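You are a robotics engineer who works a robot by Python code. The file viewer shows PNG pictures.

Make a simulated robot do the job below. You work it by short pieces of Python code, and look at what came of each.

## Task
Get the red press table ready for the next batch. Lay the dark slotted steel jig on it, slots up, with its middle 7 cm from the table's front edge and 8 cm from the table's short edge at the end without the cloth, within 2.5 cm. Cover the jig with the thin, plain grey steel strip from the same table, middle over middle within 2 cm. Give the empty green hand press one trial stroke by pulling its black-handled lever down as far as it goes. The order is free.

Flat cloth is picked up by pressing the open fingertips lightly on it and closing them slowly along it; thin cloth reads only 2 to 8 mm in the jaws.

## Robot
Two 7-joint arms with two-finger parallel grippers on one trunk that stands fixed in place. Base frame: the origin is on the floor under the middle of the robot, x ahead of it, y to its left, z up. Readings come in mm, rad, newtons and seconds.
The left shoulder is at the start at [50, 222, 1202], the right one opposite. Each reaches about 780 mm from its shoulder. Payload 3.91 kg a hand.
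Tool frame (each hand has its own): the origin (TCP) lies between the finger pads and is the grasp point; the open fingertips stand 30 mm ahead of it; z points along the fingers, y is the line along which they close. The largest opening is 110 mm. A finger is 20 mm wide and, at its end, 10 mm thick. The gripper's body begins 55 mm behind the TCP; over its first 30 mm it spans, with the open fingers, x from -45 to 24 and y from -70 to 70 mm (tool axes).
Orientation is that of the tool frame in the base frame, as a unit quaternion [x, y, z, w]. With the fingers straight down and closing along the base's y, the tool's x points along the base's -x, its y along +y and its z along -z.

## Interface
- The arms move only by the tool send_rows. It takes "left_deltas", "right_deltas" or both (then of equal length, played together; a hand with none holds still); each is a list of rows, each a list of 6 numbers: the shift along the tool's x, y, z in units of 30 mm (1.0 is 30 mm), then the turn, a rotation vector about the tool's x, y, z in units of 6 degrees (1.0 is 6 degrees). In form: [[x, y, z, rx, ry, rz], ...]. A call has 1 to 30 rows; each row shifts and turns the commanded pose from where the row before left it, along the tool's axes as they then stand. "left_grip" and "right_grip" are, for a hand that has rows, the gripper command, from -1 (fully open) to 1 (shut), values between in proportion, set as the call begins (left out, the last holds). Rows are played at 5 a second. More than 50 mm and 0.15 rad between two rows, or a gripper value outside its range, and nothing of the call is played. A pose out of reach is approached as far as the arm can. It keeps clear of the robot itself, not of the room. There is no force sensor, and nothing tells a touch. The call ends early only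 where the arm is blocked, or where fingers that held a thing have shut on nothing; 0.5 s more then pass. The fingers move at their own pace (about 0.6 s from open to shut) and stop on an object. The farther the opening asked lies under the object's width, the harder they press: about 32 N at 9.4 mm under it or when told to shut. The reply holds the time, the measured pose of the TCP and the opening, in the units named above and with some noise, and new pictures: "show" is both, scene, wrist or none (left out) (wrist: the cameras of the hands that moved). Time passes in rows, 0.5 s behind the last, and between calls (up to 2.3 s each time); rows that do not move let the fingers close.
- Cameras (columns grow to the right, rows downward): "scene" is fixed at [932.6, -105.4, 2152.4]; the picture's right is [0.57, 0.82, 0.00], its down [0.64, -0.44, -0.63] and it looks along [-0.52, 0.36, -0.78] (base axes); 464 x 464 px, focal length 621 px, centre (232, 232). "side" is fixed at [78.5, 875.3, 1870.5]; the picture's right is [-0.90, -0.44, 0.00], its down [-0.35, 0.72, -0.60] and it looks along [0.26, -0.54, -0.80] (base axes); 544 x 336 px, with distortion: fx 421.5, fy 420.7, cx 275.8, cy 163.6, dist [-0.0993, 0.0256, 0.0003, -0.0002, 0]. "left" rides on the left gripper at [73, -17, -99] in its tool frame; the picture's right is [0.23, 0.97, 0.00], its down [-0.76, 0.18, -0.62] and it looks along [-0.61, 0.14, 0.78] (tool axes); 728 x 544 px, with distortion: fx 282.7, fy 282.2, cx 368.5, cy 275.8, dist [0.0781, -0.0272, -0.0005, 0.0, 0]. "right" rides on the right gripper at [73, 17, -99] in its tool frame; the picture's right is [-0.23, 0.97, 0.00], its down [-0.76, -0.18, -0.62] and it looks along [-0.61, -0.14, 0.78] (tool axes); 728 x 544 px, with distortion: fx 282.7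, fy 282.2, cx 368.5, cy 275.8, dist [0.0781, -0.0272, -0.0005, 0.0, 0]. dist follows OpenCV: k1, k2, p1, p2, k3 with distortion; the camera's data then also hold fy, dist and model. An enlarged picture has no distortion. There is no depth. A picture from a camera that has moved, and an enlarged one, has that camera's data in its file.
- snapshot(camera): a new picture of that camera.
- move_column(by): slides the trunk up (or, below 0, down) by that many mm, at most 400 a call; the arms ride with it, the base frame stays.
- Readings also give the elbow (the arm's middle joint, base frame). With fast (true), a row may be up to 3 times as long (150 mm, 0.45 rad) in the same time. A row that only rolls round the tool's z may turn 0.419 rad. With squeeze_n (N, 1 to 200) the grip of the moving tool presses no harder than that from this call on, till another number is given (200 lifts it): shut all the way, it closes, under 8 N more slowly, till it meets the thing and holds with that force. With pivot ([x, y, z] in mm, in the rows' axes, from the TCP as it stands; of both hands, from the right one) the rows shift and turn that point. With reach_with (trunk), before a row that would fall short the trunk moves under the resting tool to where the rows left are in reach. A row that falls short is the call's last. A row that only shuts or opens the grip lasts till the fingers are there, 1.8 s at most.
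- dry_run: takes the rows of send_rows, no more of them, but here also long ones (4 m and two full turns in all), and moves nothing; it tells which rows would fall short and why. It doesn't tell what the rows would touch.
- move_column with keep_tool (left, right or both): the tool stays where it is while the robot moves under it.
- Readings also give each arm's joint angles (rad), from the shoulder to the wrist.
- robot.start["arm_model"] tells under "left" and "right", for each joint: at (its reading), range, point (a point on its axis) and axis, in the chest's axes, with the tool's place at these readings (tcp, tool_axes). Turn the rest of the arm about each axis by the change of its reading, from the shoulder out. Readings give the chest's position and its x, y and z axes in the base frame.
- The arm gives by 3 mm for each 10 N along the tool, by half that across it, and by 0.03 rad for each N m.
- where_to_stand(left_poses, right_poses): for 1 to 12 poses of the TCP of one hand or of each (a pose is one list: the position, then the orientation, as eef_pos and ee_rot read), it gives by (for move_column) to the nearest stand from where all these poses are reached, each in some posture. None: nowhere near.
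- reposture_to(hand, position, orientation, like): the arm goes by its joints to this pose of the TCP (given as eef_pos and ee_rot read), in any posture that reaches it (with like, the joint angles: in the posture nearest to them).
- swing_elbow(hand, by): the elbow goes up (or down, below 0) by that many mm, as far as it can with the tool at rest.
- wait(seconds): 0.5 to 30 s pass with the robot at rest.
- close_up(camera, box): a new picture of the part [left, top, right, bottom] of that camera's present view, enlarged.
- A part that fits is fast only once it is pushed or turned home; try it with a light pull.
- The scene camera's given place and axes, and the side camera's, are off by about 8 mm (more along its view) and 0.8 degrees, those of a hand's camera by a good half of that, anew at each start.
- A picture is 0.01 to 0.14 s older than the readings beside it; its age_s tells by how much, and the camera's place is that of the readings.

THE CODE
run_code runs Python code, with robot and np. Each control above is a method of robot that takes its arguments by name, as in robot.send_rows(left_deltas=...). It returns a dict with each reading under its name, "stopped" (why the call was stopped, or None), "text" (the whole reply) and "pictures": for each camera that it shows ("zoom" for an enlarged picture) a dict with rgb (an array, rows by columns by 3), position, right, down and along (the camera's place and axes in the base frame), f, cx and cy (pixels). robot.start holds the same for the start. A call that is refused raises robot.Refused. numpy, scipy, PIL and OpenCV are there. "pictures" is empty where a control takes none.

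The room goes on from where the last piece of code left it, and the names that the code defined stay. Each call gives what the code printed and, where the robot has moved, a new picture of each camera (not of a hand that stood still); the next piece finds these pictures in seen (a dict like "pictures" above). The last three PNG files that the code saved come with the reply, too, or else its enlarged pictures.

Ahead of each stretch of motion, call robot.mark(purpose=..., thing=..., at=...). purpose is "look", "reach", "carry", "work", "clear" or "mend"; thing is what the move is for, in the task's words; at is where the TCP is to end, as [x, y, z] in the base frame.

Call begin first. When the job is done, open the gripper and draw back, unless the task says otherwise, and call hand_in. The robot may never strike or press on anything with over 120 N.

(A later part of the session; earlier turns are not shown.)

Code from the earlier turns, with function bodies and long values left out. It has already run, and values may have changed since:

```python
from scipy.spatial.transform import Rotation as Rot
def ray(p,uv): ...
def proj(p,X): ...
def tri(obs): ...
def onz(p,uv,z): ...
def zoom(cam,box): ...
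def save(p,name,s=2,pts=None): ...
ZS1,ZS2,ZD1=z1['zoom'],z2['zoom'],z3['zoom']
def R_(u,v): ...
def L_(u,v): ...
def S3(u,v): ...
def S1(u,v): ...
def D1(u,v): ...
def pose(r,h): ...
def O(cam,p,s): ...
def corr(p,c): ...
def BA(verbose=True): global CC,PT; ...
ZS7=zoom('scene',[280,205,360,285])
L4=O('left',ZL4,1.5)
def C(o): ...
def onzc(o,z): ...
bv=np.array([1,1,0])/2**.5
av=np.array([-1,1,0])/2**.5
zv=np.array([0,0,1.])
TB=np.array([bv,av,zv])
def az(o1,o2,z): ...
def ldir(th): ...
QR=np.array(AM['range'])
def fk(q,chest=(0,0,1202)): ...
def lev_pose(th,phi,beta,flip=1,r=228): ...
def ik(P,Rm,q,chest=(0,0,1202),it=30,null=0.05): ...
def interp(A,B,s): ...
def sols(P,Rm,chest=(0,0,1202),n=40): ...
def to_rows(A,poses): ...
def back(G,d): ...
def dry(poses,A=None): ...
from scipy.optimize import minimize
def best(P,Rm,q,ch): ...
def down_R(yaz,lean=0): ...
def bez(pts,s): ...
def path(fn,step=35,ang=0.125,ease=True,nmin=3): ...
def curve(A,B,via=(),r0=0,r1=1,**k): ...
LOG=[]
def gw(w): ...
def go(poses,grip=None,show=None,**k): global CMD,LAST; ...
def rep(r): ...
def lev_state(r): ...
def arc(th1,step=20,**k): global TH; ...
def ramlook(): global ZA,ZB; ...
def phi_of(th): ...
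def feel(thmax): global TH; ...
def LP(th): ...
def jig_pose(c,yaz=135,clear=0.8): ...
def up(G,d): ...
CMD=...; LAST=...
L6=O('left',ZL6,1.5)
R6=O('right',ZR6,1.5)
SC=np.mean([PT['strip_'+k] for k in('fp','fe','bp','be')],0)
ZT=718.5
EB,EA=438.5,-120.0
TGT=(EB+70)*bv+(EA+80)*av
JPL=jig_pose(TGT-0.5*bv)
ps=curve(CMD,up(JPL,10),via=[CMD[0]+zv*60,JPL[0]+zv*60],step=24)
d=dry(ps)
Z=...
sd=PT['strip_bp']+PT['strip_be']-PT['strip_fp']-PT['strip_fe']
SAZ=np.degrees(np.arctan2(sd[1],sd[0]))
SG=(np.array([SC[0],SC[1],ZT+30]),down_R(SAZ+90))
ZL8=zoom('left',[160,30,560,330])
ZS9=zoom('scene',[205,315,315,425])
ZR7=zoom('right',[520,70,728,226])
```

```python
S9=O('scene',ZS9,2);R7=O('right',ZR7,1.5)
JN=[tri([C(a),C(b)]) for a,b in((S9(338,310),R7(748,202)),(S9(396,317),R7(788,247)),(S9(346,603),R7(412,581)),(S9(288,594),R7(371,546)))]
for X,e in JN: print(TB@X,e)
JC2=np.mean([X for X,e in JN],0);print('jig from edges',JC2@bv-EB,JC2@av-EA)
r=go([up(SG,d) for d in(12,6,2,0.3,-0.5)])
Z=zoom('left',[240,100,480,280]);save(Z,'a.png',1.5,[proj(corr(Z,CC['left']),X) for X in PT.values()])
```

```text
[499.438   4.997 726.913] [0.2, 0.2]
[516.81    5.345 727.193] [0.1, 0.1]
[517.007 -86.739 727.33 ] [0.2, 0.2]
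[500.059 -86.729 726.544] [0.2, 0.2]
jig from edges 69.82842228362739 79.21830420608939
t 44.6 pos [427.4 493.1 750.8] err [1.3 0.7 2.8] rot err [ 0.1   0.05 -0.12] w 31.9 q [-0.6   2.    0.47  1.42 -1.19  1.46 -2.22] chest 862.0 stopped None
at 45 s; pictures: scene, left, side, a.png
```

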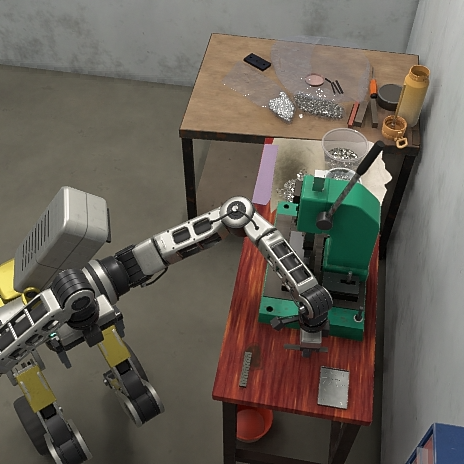

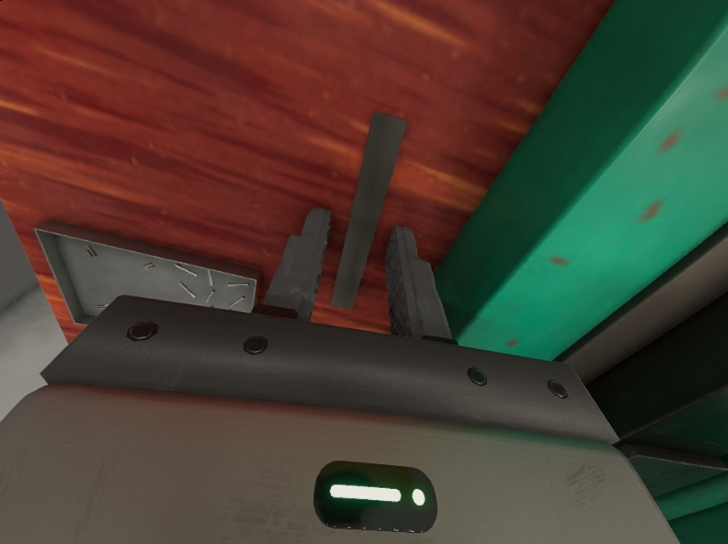

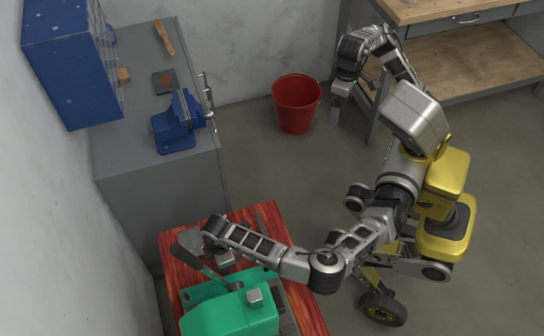

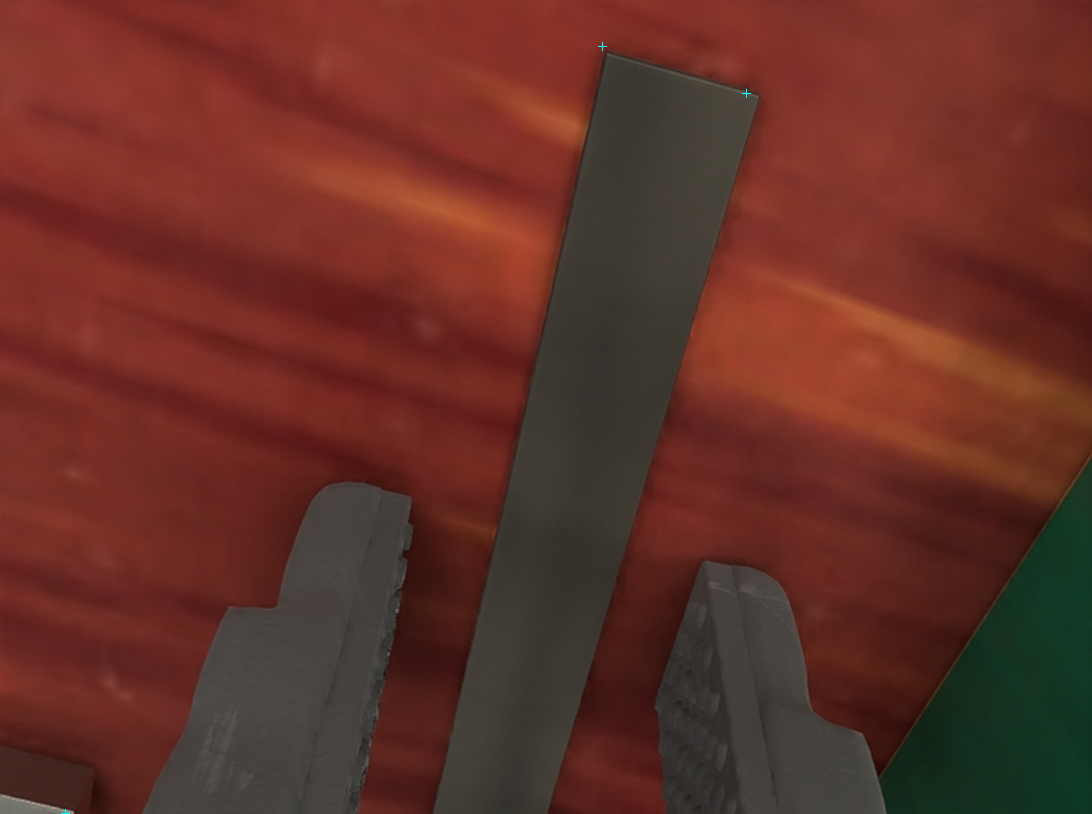

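```python
r=go([up(SG,0.5)]*4,grip=1,squeeze_n=18)
ZG=zoom('left',[200,90,520,330]);save(ZG,'a.png',1.5,[proj(corr(ZG,CC['left']),X) for X in PT.values()])
```

```text
t 46.4 pos [427.5 492.7 750.8] err [1.4 0.3 1.8] rot err [ 0.05 -0.1  -0.12] w 13.7 q [-0.59  2.    0.47  1.42 -1.19  1.46 -2.22] chest 861.8 stopped None
at 46 s; pictures: scene, left, side, a.png
```

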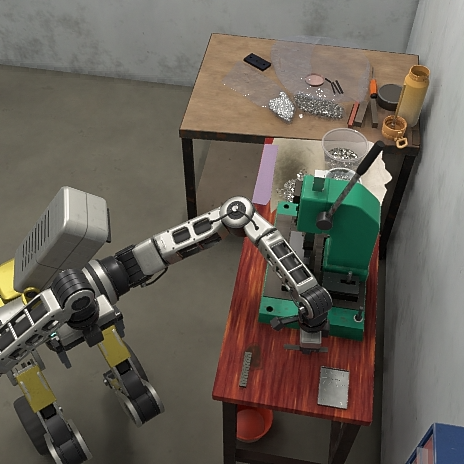

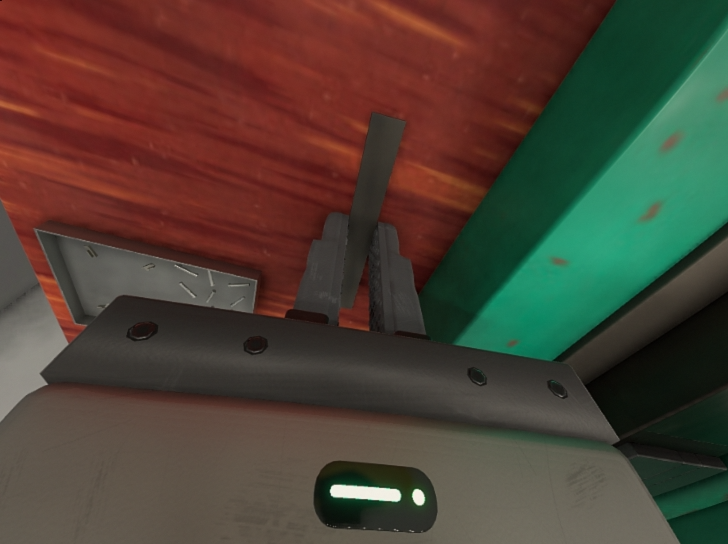

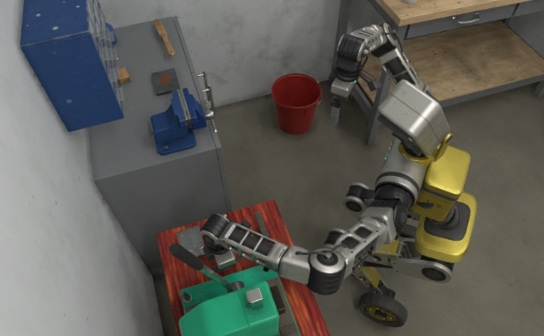

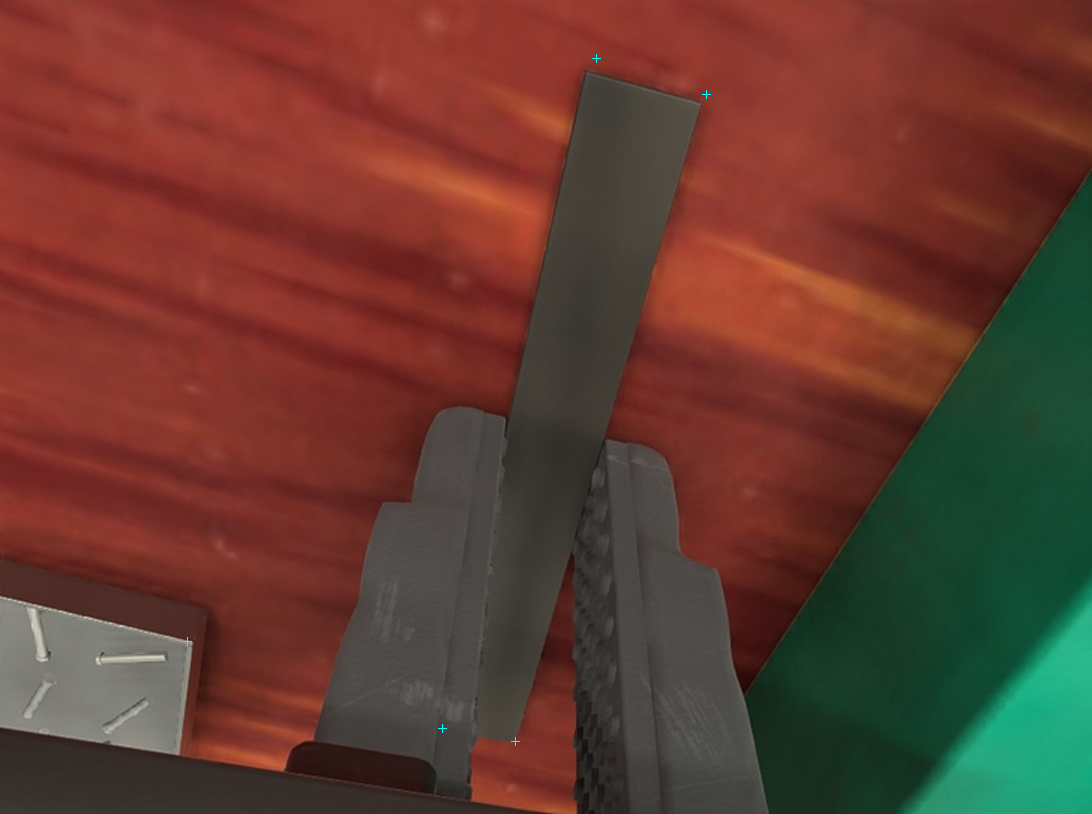

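```python
jd=JN[0][0]+JN[1][0]-JN[2][0]-JN[3][0];JAZ=np.degrees(np.arctan2(jd[1],jd[0]));print(JAZ)
SPL=(np.array([JC2[0],JC2[1],758.9]),down_R(JAZ+90))
robot.mark(purpose='carry',thing='thin, plain grey steel strip',at=SPL[0].tolist())
ps=[up(SG,4),up(SG,9)]+curve(up(SG,9),up(SPL,9),via=[SG[0]+zv*40,SPL[0]+zv*36],r0=.1,r1=.92,step=18,ang=.115)
d=dry(ps);print(len(ps),d['text'])
print('max a of strip ends',max((p[0]-56*p[1][:,0])@av for p in ps))
if 'every' in d['text']:
    r=go(ps)
    ZH=zoom('left',[200,90,520,330]);save(ZH,'a.png',1.5,[proj(corr(ZH,CC['left']),X) for X,e in JN])
    ZR8=zoom('right',[520,70,728,226]);save(ZR8,'b.png',1.5)
```

```text
135.25499197972067
18 every row is in reach
max a of strip ends 52.75493211467006
t 50.5 pos [389.1 331.3 767.1] err [ 0.8  0.7 -0.8] rot err [ 0.04  0.11 -0.08] w 13.7 q [-0.39  2.22  0.36  1.92 -1.03  1.28 -0.26] chest 862.0 stopped None
at 50 s; pictures: scene, left, side, a.png, b.png
```

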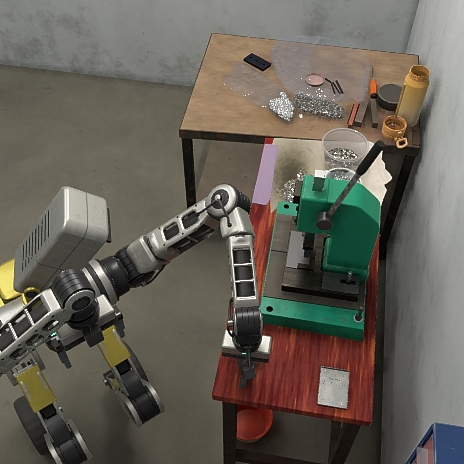

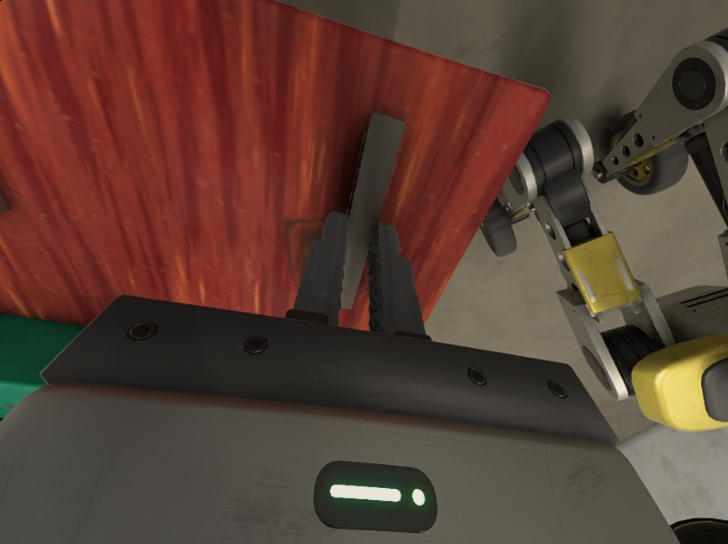

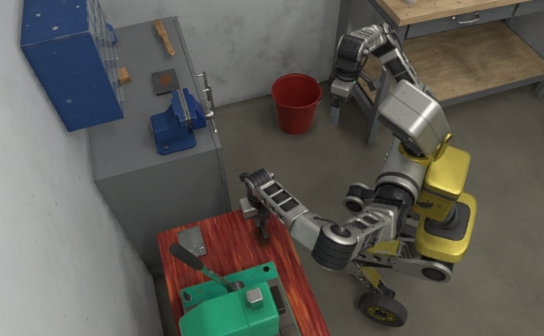

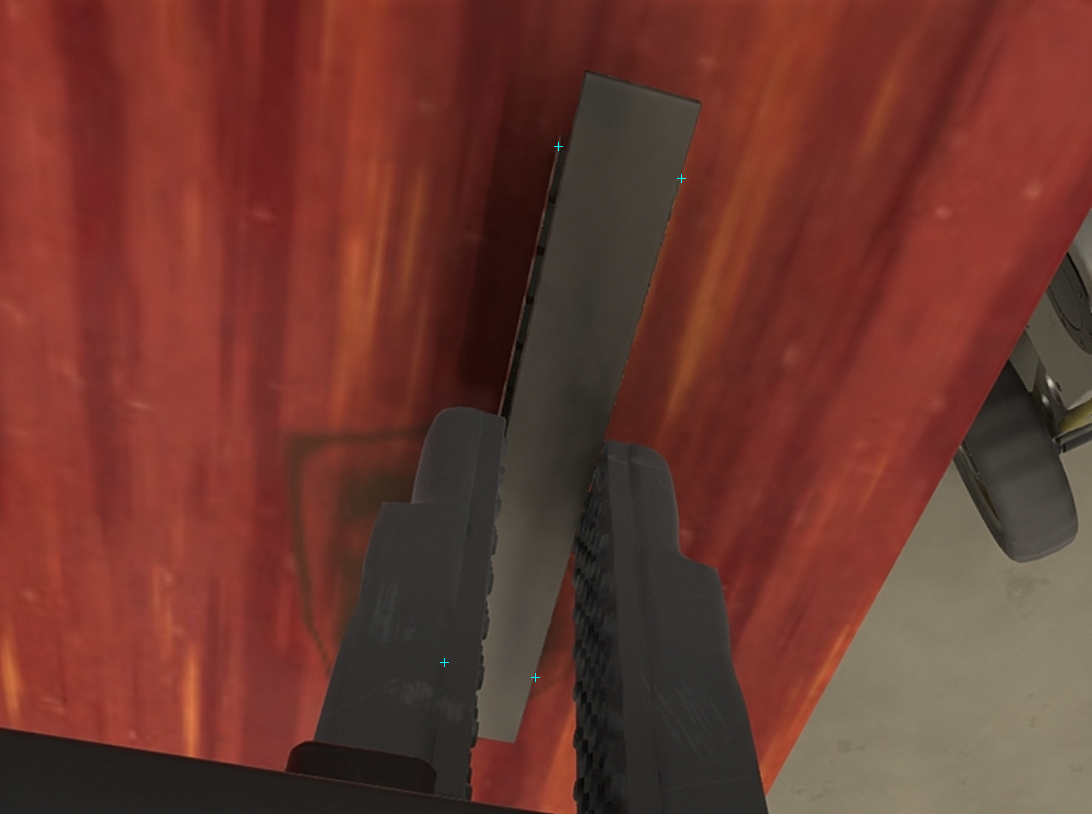

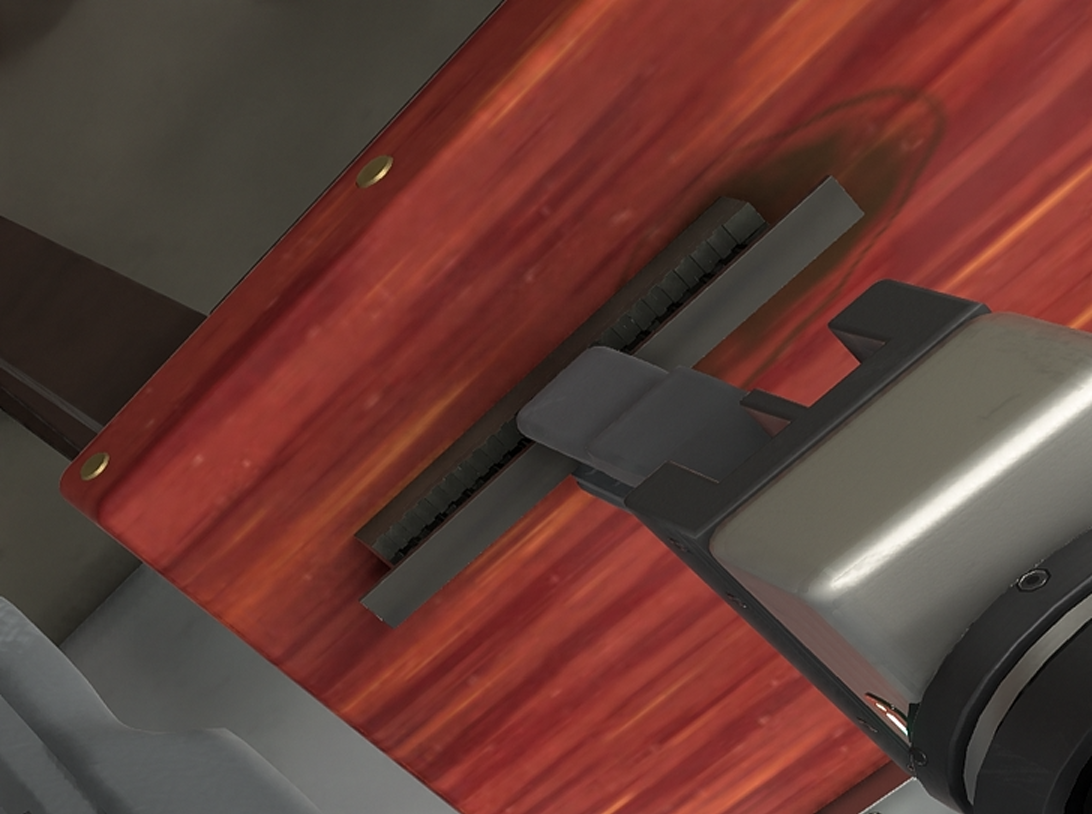

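```python
r=go([up(SPL,d) for d in(5.5,2.5,1,0.5)])
END=(410*bv-30*av+900*zv,SPL[1])
robot.mark(purpose='clear',thing='thin, plain grey steel strip',at=END[0].tolist())
r=go([CMD],grip=gw(34))
Z=zoom('left',[200,90,520,330]);save(Z,'a.png',1.5,[proj(corr(Z,CC['left']),X) for X,e in JN])
Z=zoom('right',[520,70,728,226]);save(Z,'b.png',1.5)
cam=corr(robot.snapshot(camera='left')['pictures']['left'],CC['left'])
def cam_at(G):
    Rr=G[1]@CMD[1].T;q=dict(cam)
    q['position']=G[0]+Rr@(cam['position']-CMD[0])
    for k in('right','down','along'):q[k]=Rr@cam[k]
    return q
CNT=onzc(L4(873,354),1030);print(TB@CNT)
for b,z in((410,900),(400,950)):
    for yaz,lean in((225,0),(225,20),(225,30),(215,30),(225,40),(210,40)):
        print(b,z,yaz,lean,proj(cam_at((b*bv-30*av+z*zv,down_R(yaz,lean))),CNT).round())
```

```text
t 51.3 pos [389.5 331.  759.3] err [ 1.2  0.4 -0.1] rot err [-0.02  0.26 -0.08] w 13.7 q [-0.4   2.22  0.35  1.93 -1.04  1.26 -0.26] chest 862.0 stopped None
t 51.9 pos [389.5 331.  759.2] err [ 1.2  0.4 -0.2] rot err [-0.02  0.26 -0.08] w 33.4 q [-0.4   2.22  0.35  1.93 -1.04  1.26 -0.26] chest 862.0 stopped None
[ 562.345  292.076 1030.   ]
410 900 225 0 [ 65. 668.]
410 900 225 20 [138. 513.]
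410 900 225 30 [170. 446.]
410 900 215 30 [227. 446.]
410 900 225 40 [194. 392.]
410 900 210 40 [266. 395.]
400 950 225 0 [ 70. 604.]
400 950 225 20 [151. 454.]
400 950 225 30 [177. 399.]
400 950 215 30 [232. 402.]
400 950 225 40 [197. 353.]
400 950 210 40 [268. 359.]
at 52 s; pictures: scene, left, side, a.png, b.png
```

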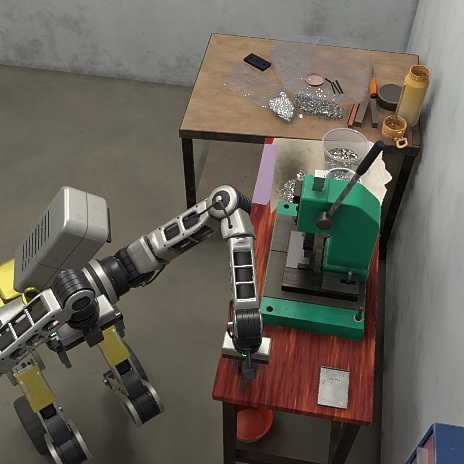

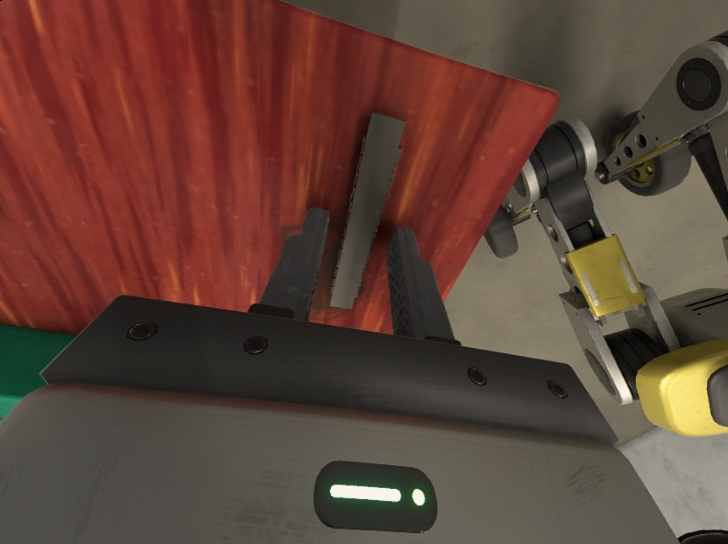

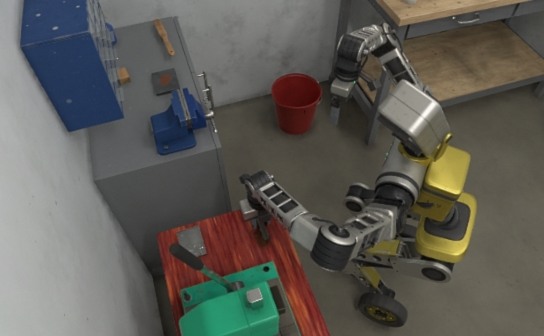

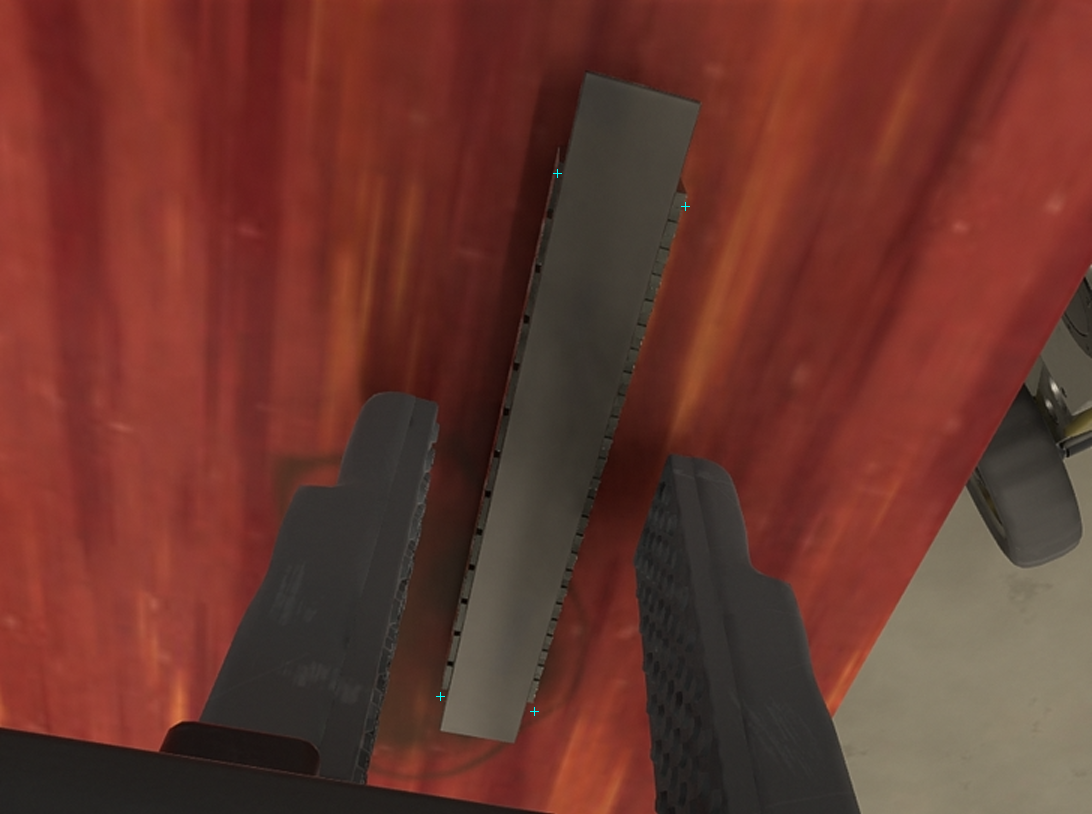

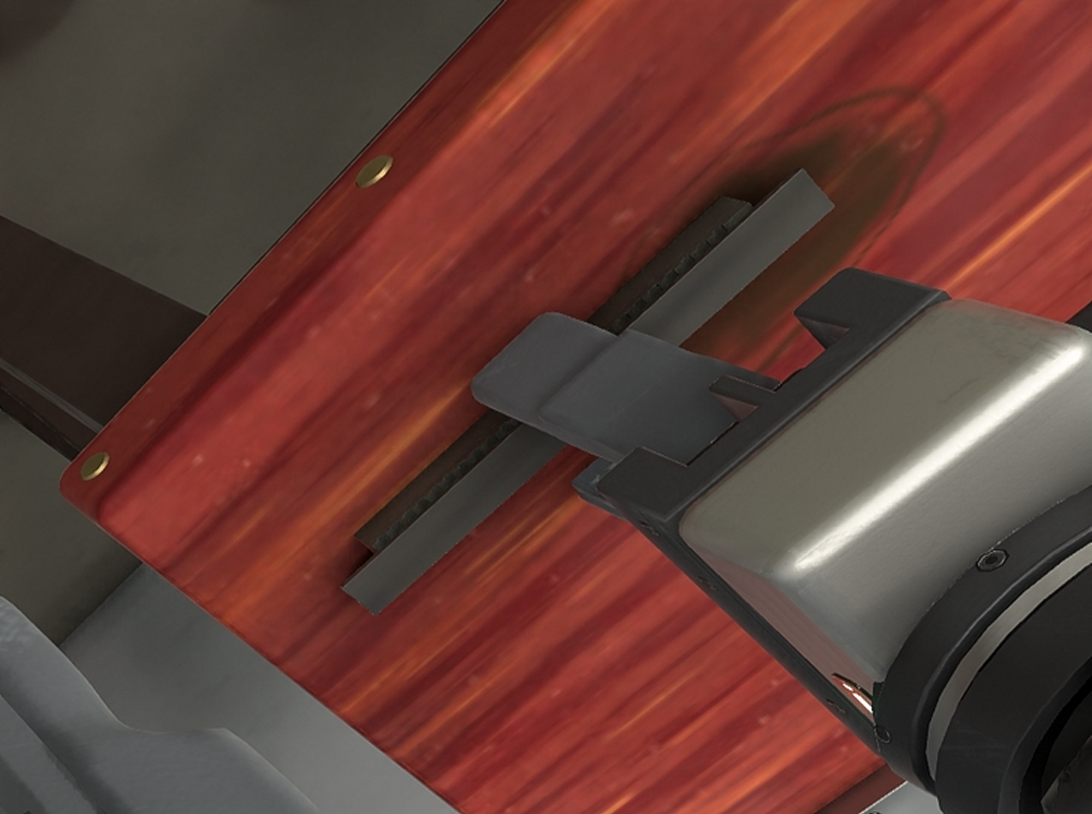

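```python
opts=[]
for b,a,z in((420,0,930),(420,40,980),(420,60,1020)):
    P=b*bv+a*av+z*zv
    def con(w):
        u,v=proj(cam_at((P,Rot.from_rotvec(w).as_matrix()@CMD[1])),CNT)
        return np.array([u-22,(412-u)-v-28,380-v])/100
    s=minimize(lambda w:w@w,np.array([.4,.2,0]),constraints={'type':'ineq','fun':con},method='SLSQP')
    E=(P,Rot.from_rotvec(s.x).as_matrix()@CMD[1])
    ps=curve(CMD,E,via=[CMD[0]+110*zv],r0=.15,step=36)
    opts.append((E,ps))
    print(b,a,z,np.degrees(np.linalg.norm(s.x)).round(),proj(cam_at(E),CNT),TB@E[1][:,2],len(ps),dry(ps)['text'])
    q=np.array(LAST['left_joint angles'])
    for p in ps:q,e,pts=ik(*p,q,chest=(0,0,862),it=12,null=.1)
    print('   ',round(e,1),q.round(2),(TB@pts[3]).round(),(TB@pts[5]).round())
```

```text
420 0 930 36.0 [ 22. 362.] [ 0.224  0.401 -0.888] 8 every row is in reach
    0.0 [-0.12  2.49  0.61  1.96 -0.86  1.9   0.31] [ 344.  211. 1103.] [ 377.  -76. 1099.]
420 40 980 28.0 [ 22. 362.] [ 0.156  0.264 -0.952] 9 every row is in reach
    0.0 [ 0.13  2.45  0.45  1.86 -0.77  1.95  0.08] [ 312.  260. 1098.] [ 390.  -10. 1161.]
420 60 1020 23.0 [ 22. 362.] [ 0.068  0.141 -0.988] 10 every row is in reach
    1.4 [ 0.23  2.46  0.37  1.7  -0.67  2.01 -0.07] [ 296.  275. 1096.] [ 407.   33. 1208.]
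at 52 s; pictures: scene, side
```

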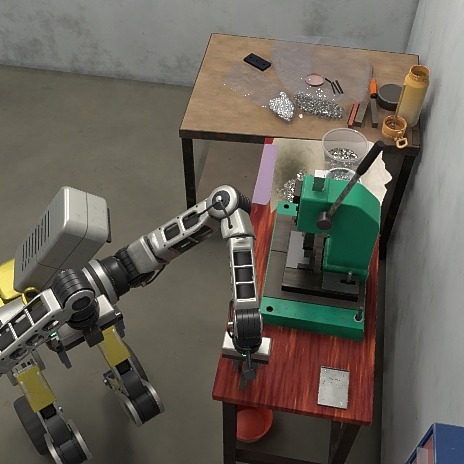

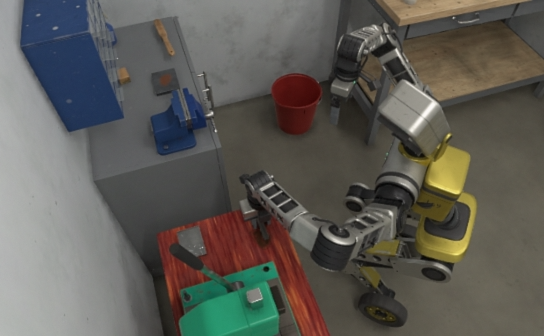

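```python
E,ps=opts[1]
robot.mark(purpose='clear',thing='thin, plain grey steel strip',at=E[0].tolist())
r=go(ps,grip=gw(85),squeeze_n=200)
Z=zoom('left',[0,310,130,408]);save(Z,'a.png',1)
ZS10=zoom('scene',[205,315,315,425]);save(ZS10,'b.png',2,[proj(corr(ZS10,CC['scene']),TGT+zv*(ZT+10))])
ZR9=zoom('right',[520,70,728,226]);save(ZR9,'c.png',1.5)
```

```text
t 54.1 pos [269.9 326.1 979.7] err [ 1.2  0.8 -0.3] rot err [ 0.09  0.5  -0.03] w 84.8 q [ 0.16  2.48  0.41  1.87 -0.76  1.92  0.05] chest 861.9 stopped None
at 54 s; pictures: scene, left, side, a.png, b.png, c.png
```

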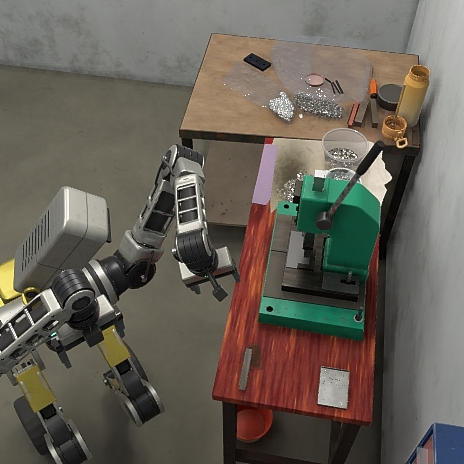

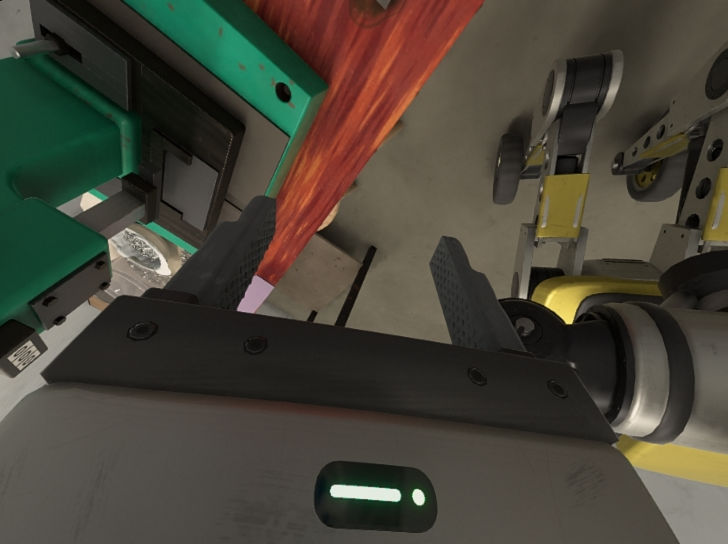

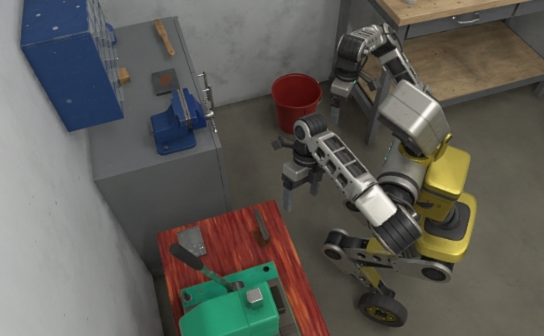

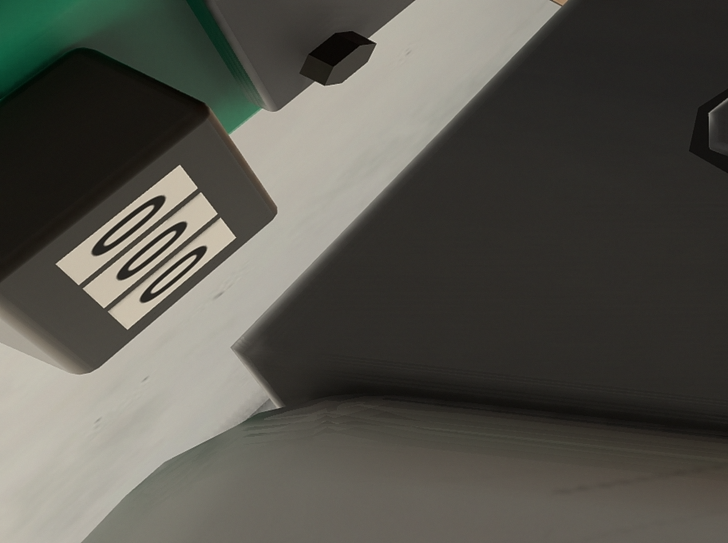

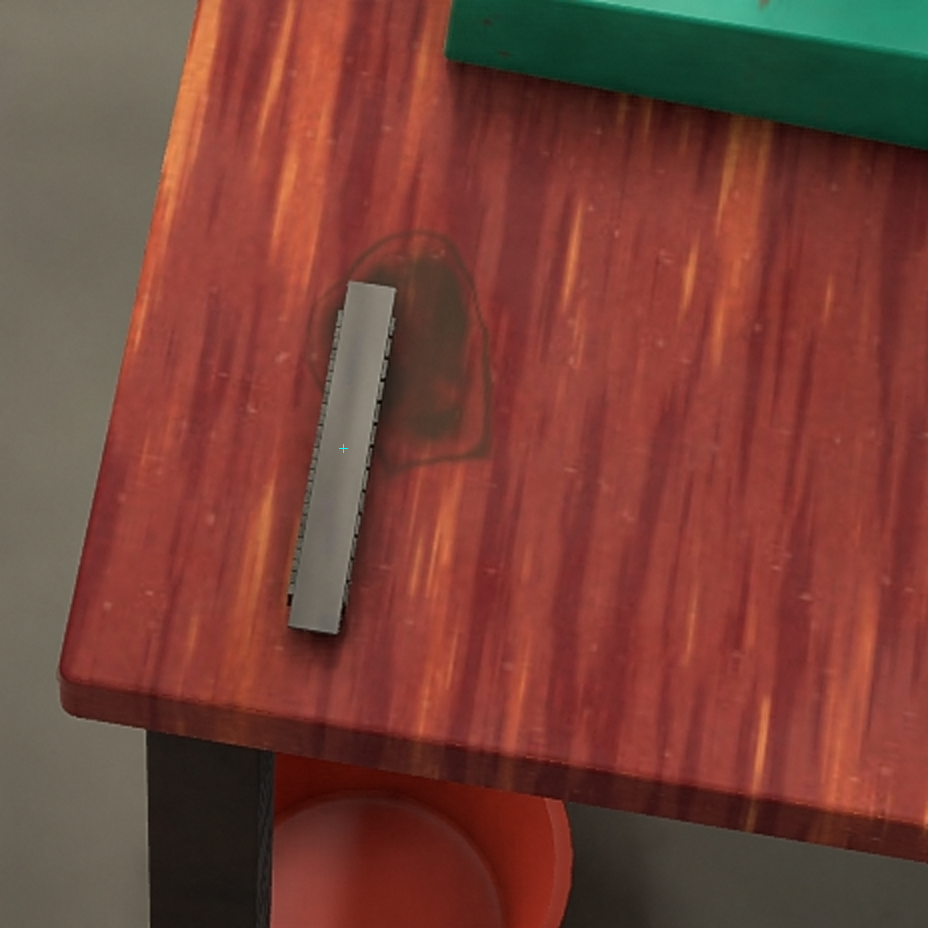

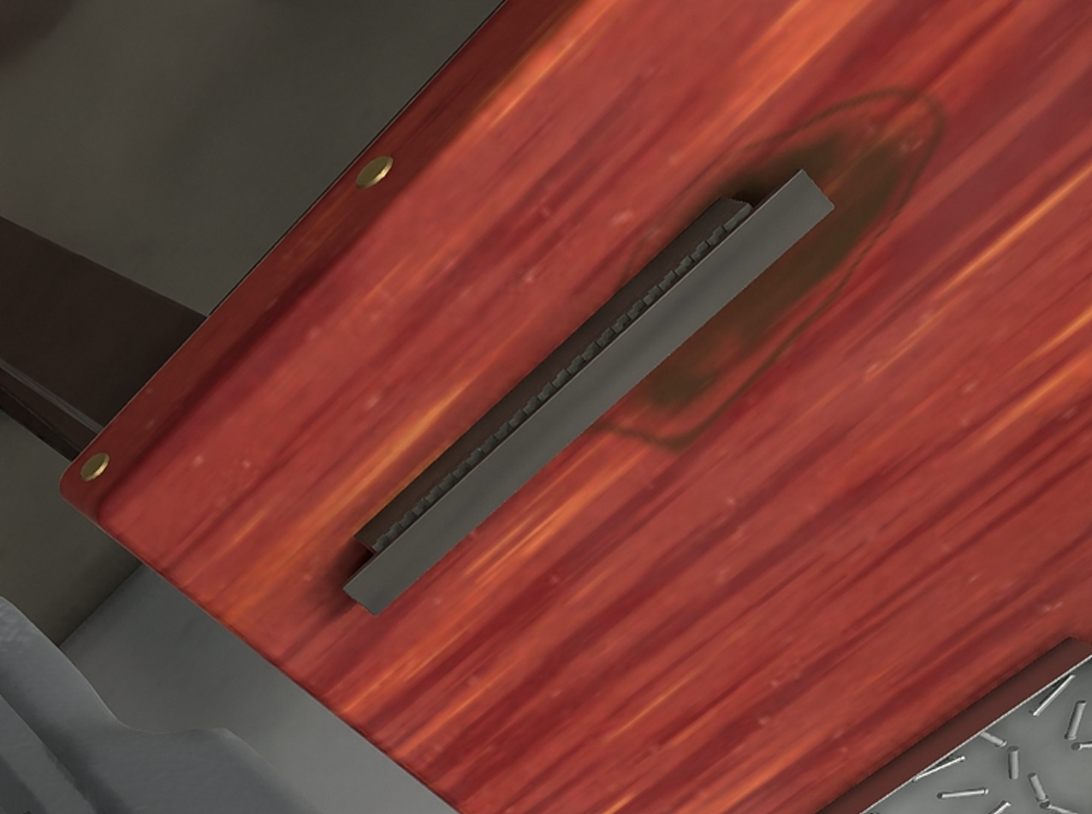

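```python
for r_ in LOG:
    if 16.7<r_['t']<17.6: print(r_['text']);q=np.array(r_['left_joint angles']);print('joint margins',np.minimum(q-QR[:,0],QR[:,1]-q));print()
S10=O('scene',ZS10,2);R9=O('right',ZR9,1.5)
SN=[tri([C(a),C(b)])[0] for a,b in((S10(349,281),R9(802,169)),(S10(397,287),R9(835,206)),(S10(338,634),R9(375,614)),(S10(288,626),R9(342,587)))]
print('strip - jig',TB@(np.mean(SN,0)-JC2),[round(p[2],1) for p in SN])
Z=zoom('left',[70,110,270,260]);save(Z,'a.png',1.5)
Z=zoom('scene',[250,120,410,340]);save(np.hstack([ZS2['rgb'],Z['rgb']]),'b.png',1.4)
save(np.hstack([ZS7['rgb'][200:420,60:260],ZB['rgb'][200:420,60:260]]),'c.png',3)
```

```text
t: 16.8
left_eef_pos: [135.9, 472.2, 1028.2]
left_ee_rot: [0.702, 0.18, -0.251, -0.641]
left_width: 19.2
left_joint angles: [-0.974, 2.335, -0.066, 2.311, -1.595, 1.897, 1.731]
left_elbow: [230.5, 438.6, 1301.7]
right_eef_pos: [279.2, 21.7, 1365.5]
right_ee_rot: [0.001, 1.0, 0.004, -0.001]
right_width: 110.0
right_joint angles: [2.368, 0.098, -1.288, 1.326, -0.801, 2.009, -1.609]
right_elbow: [254.9, -232.4, 1419.4]
left joints allow a turn about the tool's z of: [4.712, -1.222]
trunk travel left (down, up): [-444.0, 38.0]
chest position: [-0.8, -1.2, 1203.8]
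chest axes: [[1.0, 0.0, -0.0003], [0.0, 1.0, 0.0002], [0.0003, -0.0002, 1.0]]
joint margins [0.178 0.231 2.5   0.202 1.267 0.11  1.271]

t: 17.5
left_eef_pos: [136.3, 471.7, 1027.3]
left_ee_rot: [0.71, 0.192, -0.236, -0.635]
left_width: 19.3
left_joint angles: [-0.955, 2.32, -0.072, 2.318, -1.613, 1.885, 1.751]
left_elbow: [225.5, 443.0, 1304.5]
right_eef_pos: [279.3, 20.6, 1364.4]
right_ee_rot: [0.001, 1.0, 0.004, -0.001]
right_width: 110.0
right_joint angles: [2.367, 0.098, -1.288, 1.332, -0.803, 2.007, -1.607]
right_elbow: [254.9, -232.4, 1419.4]
left joints allow a turn about the tool's z of: [4.712, -1.222]
trunk travel left (down, up): [-444.0, 38.0]
chest position: [-0.1, -2.0, 1202.4]
chest axes: [[1.0, 0.0, -0.0002], [0.0, 1.0, 0.0015], [0.0002, -0.0015, 1.0]]
joint margins [0.197 0.246 2.494 0.195 1.249 0.122 1.251]

strip - jig [ 0.419 -0.482  1.365] [np.float64(728.5), np.float64(728.3), np.float64(728.1), np.float64(728.4)]
at 54 s; pictures: a.png, b.png, c.png
```

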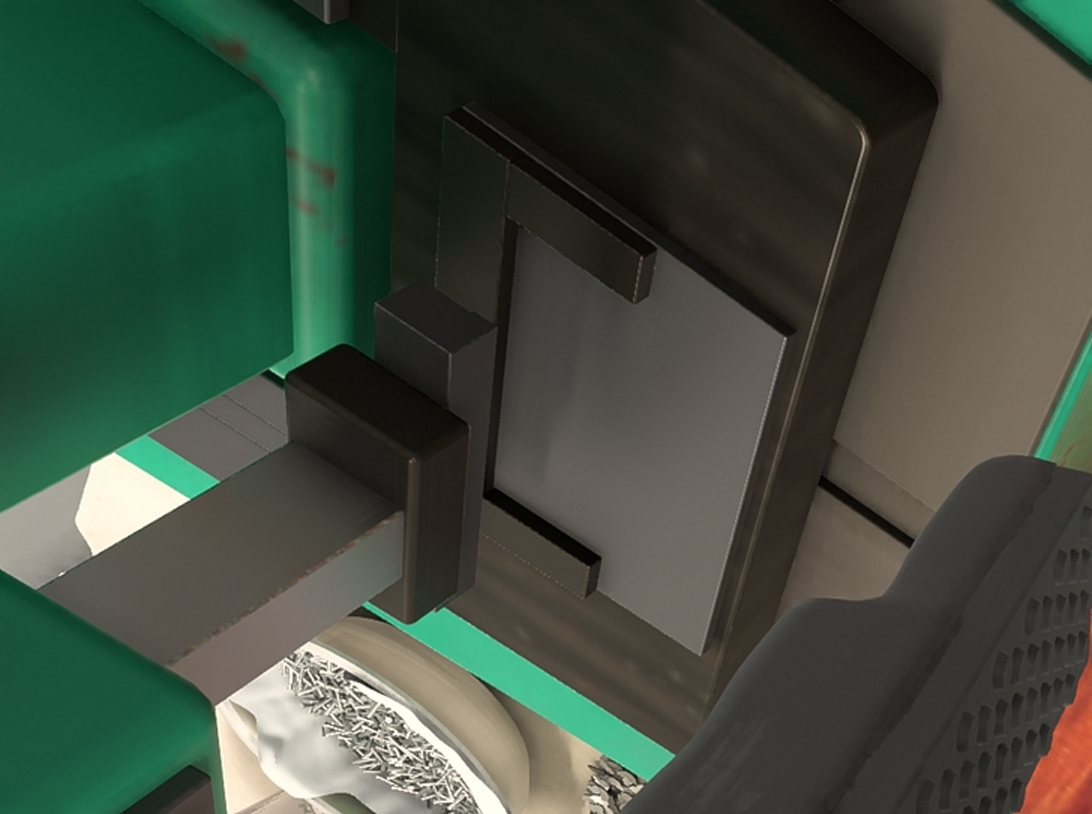

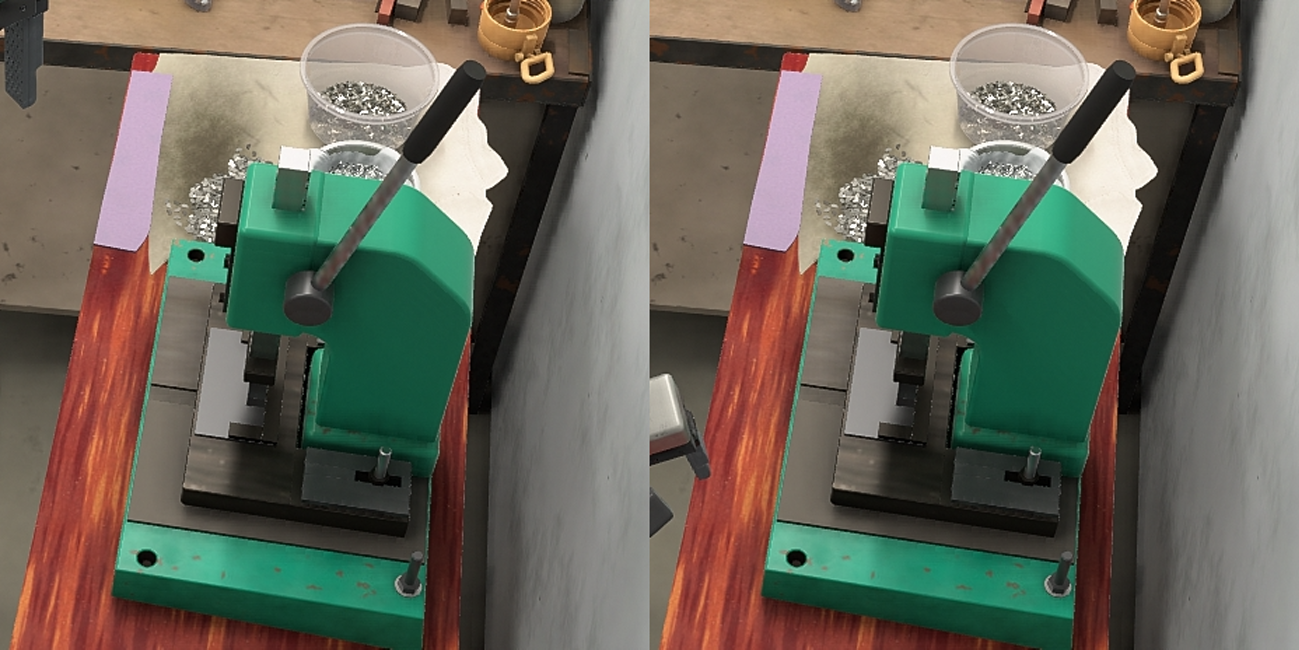

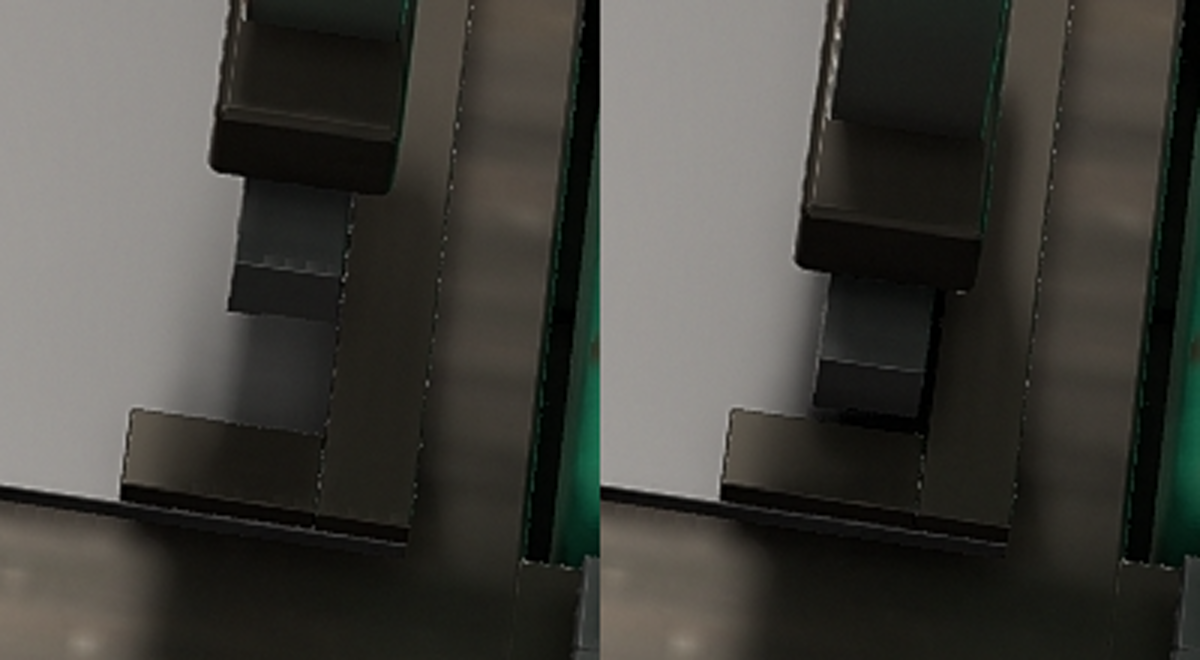

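Request:
hand_in()

```text
Handed in.
```

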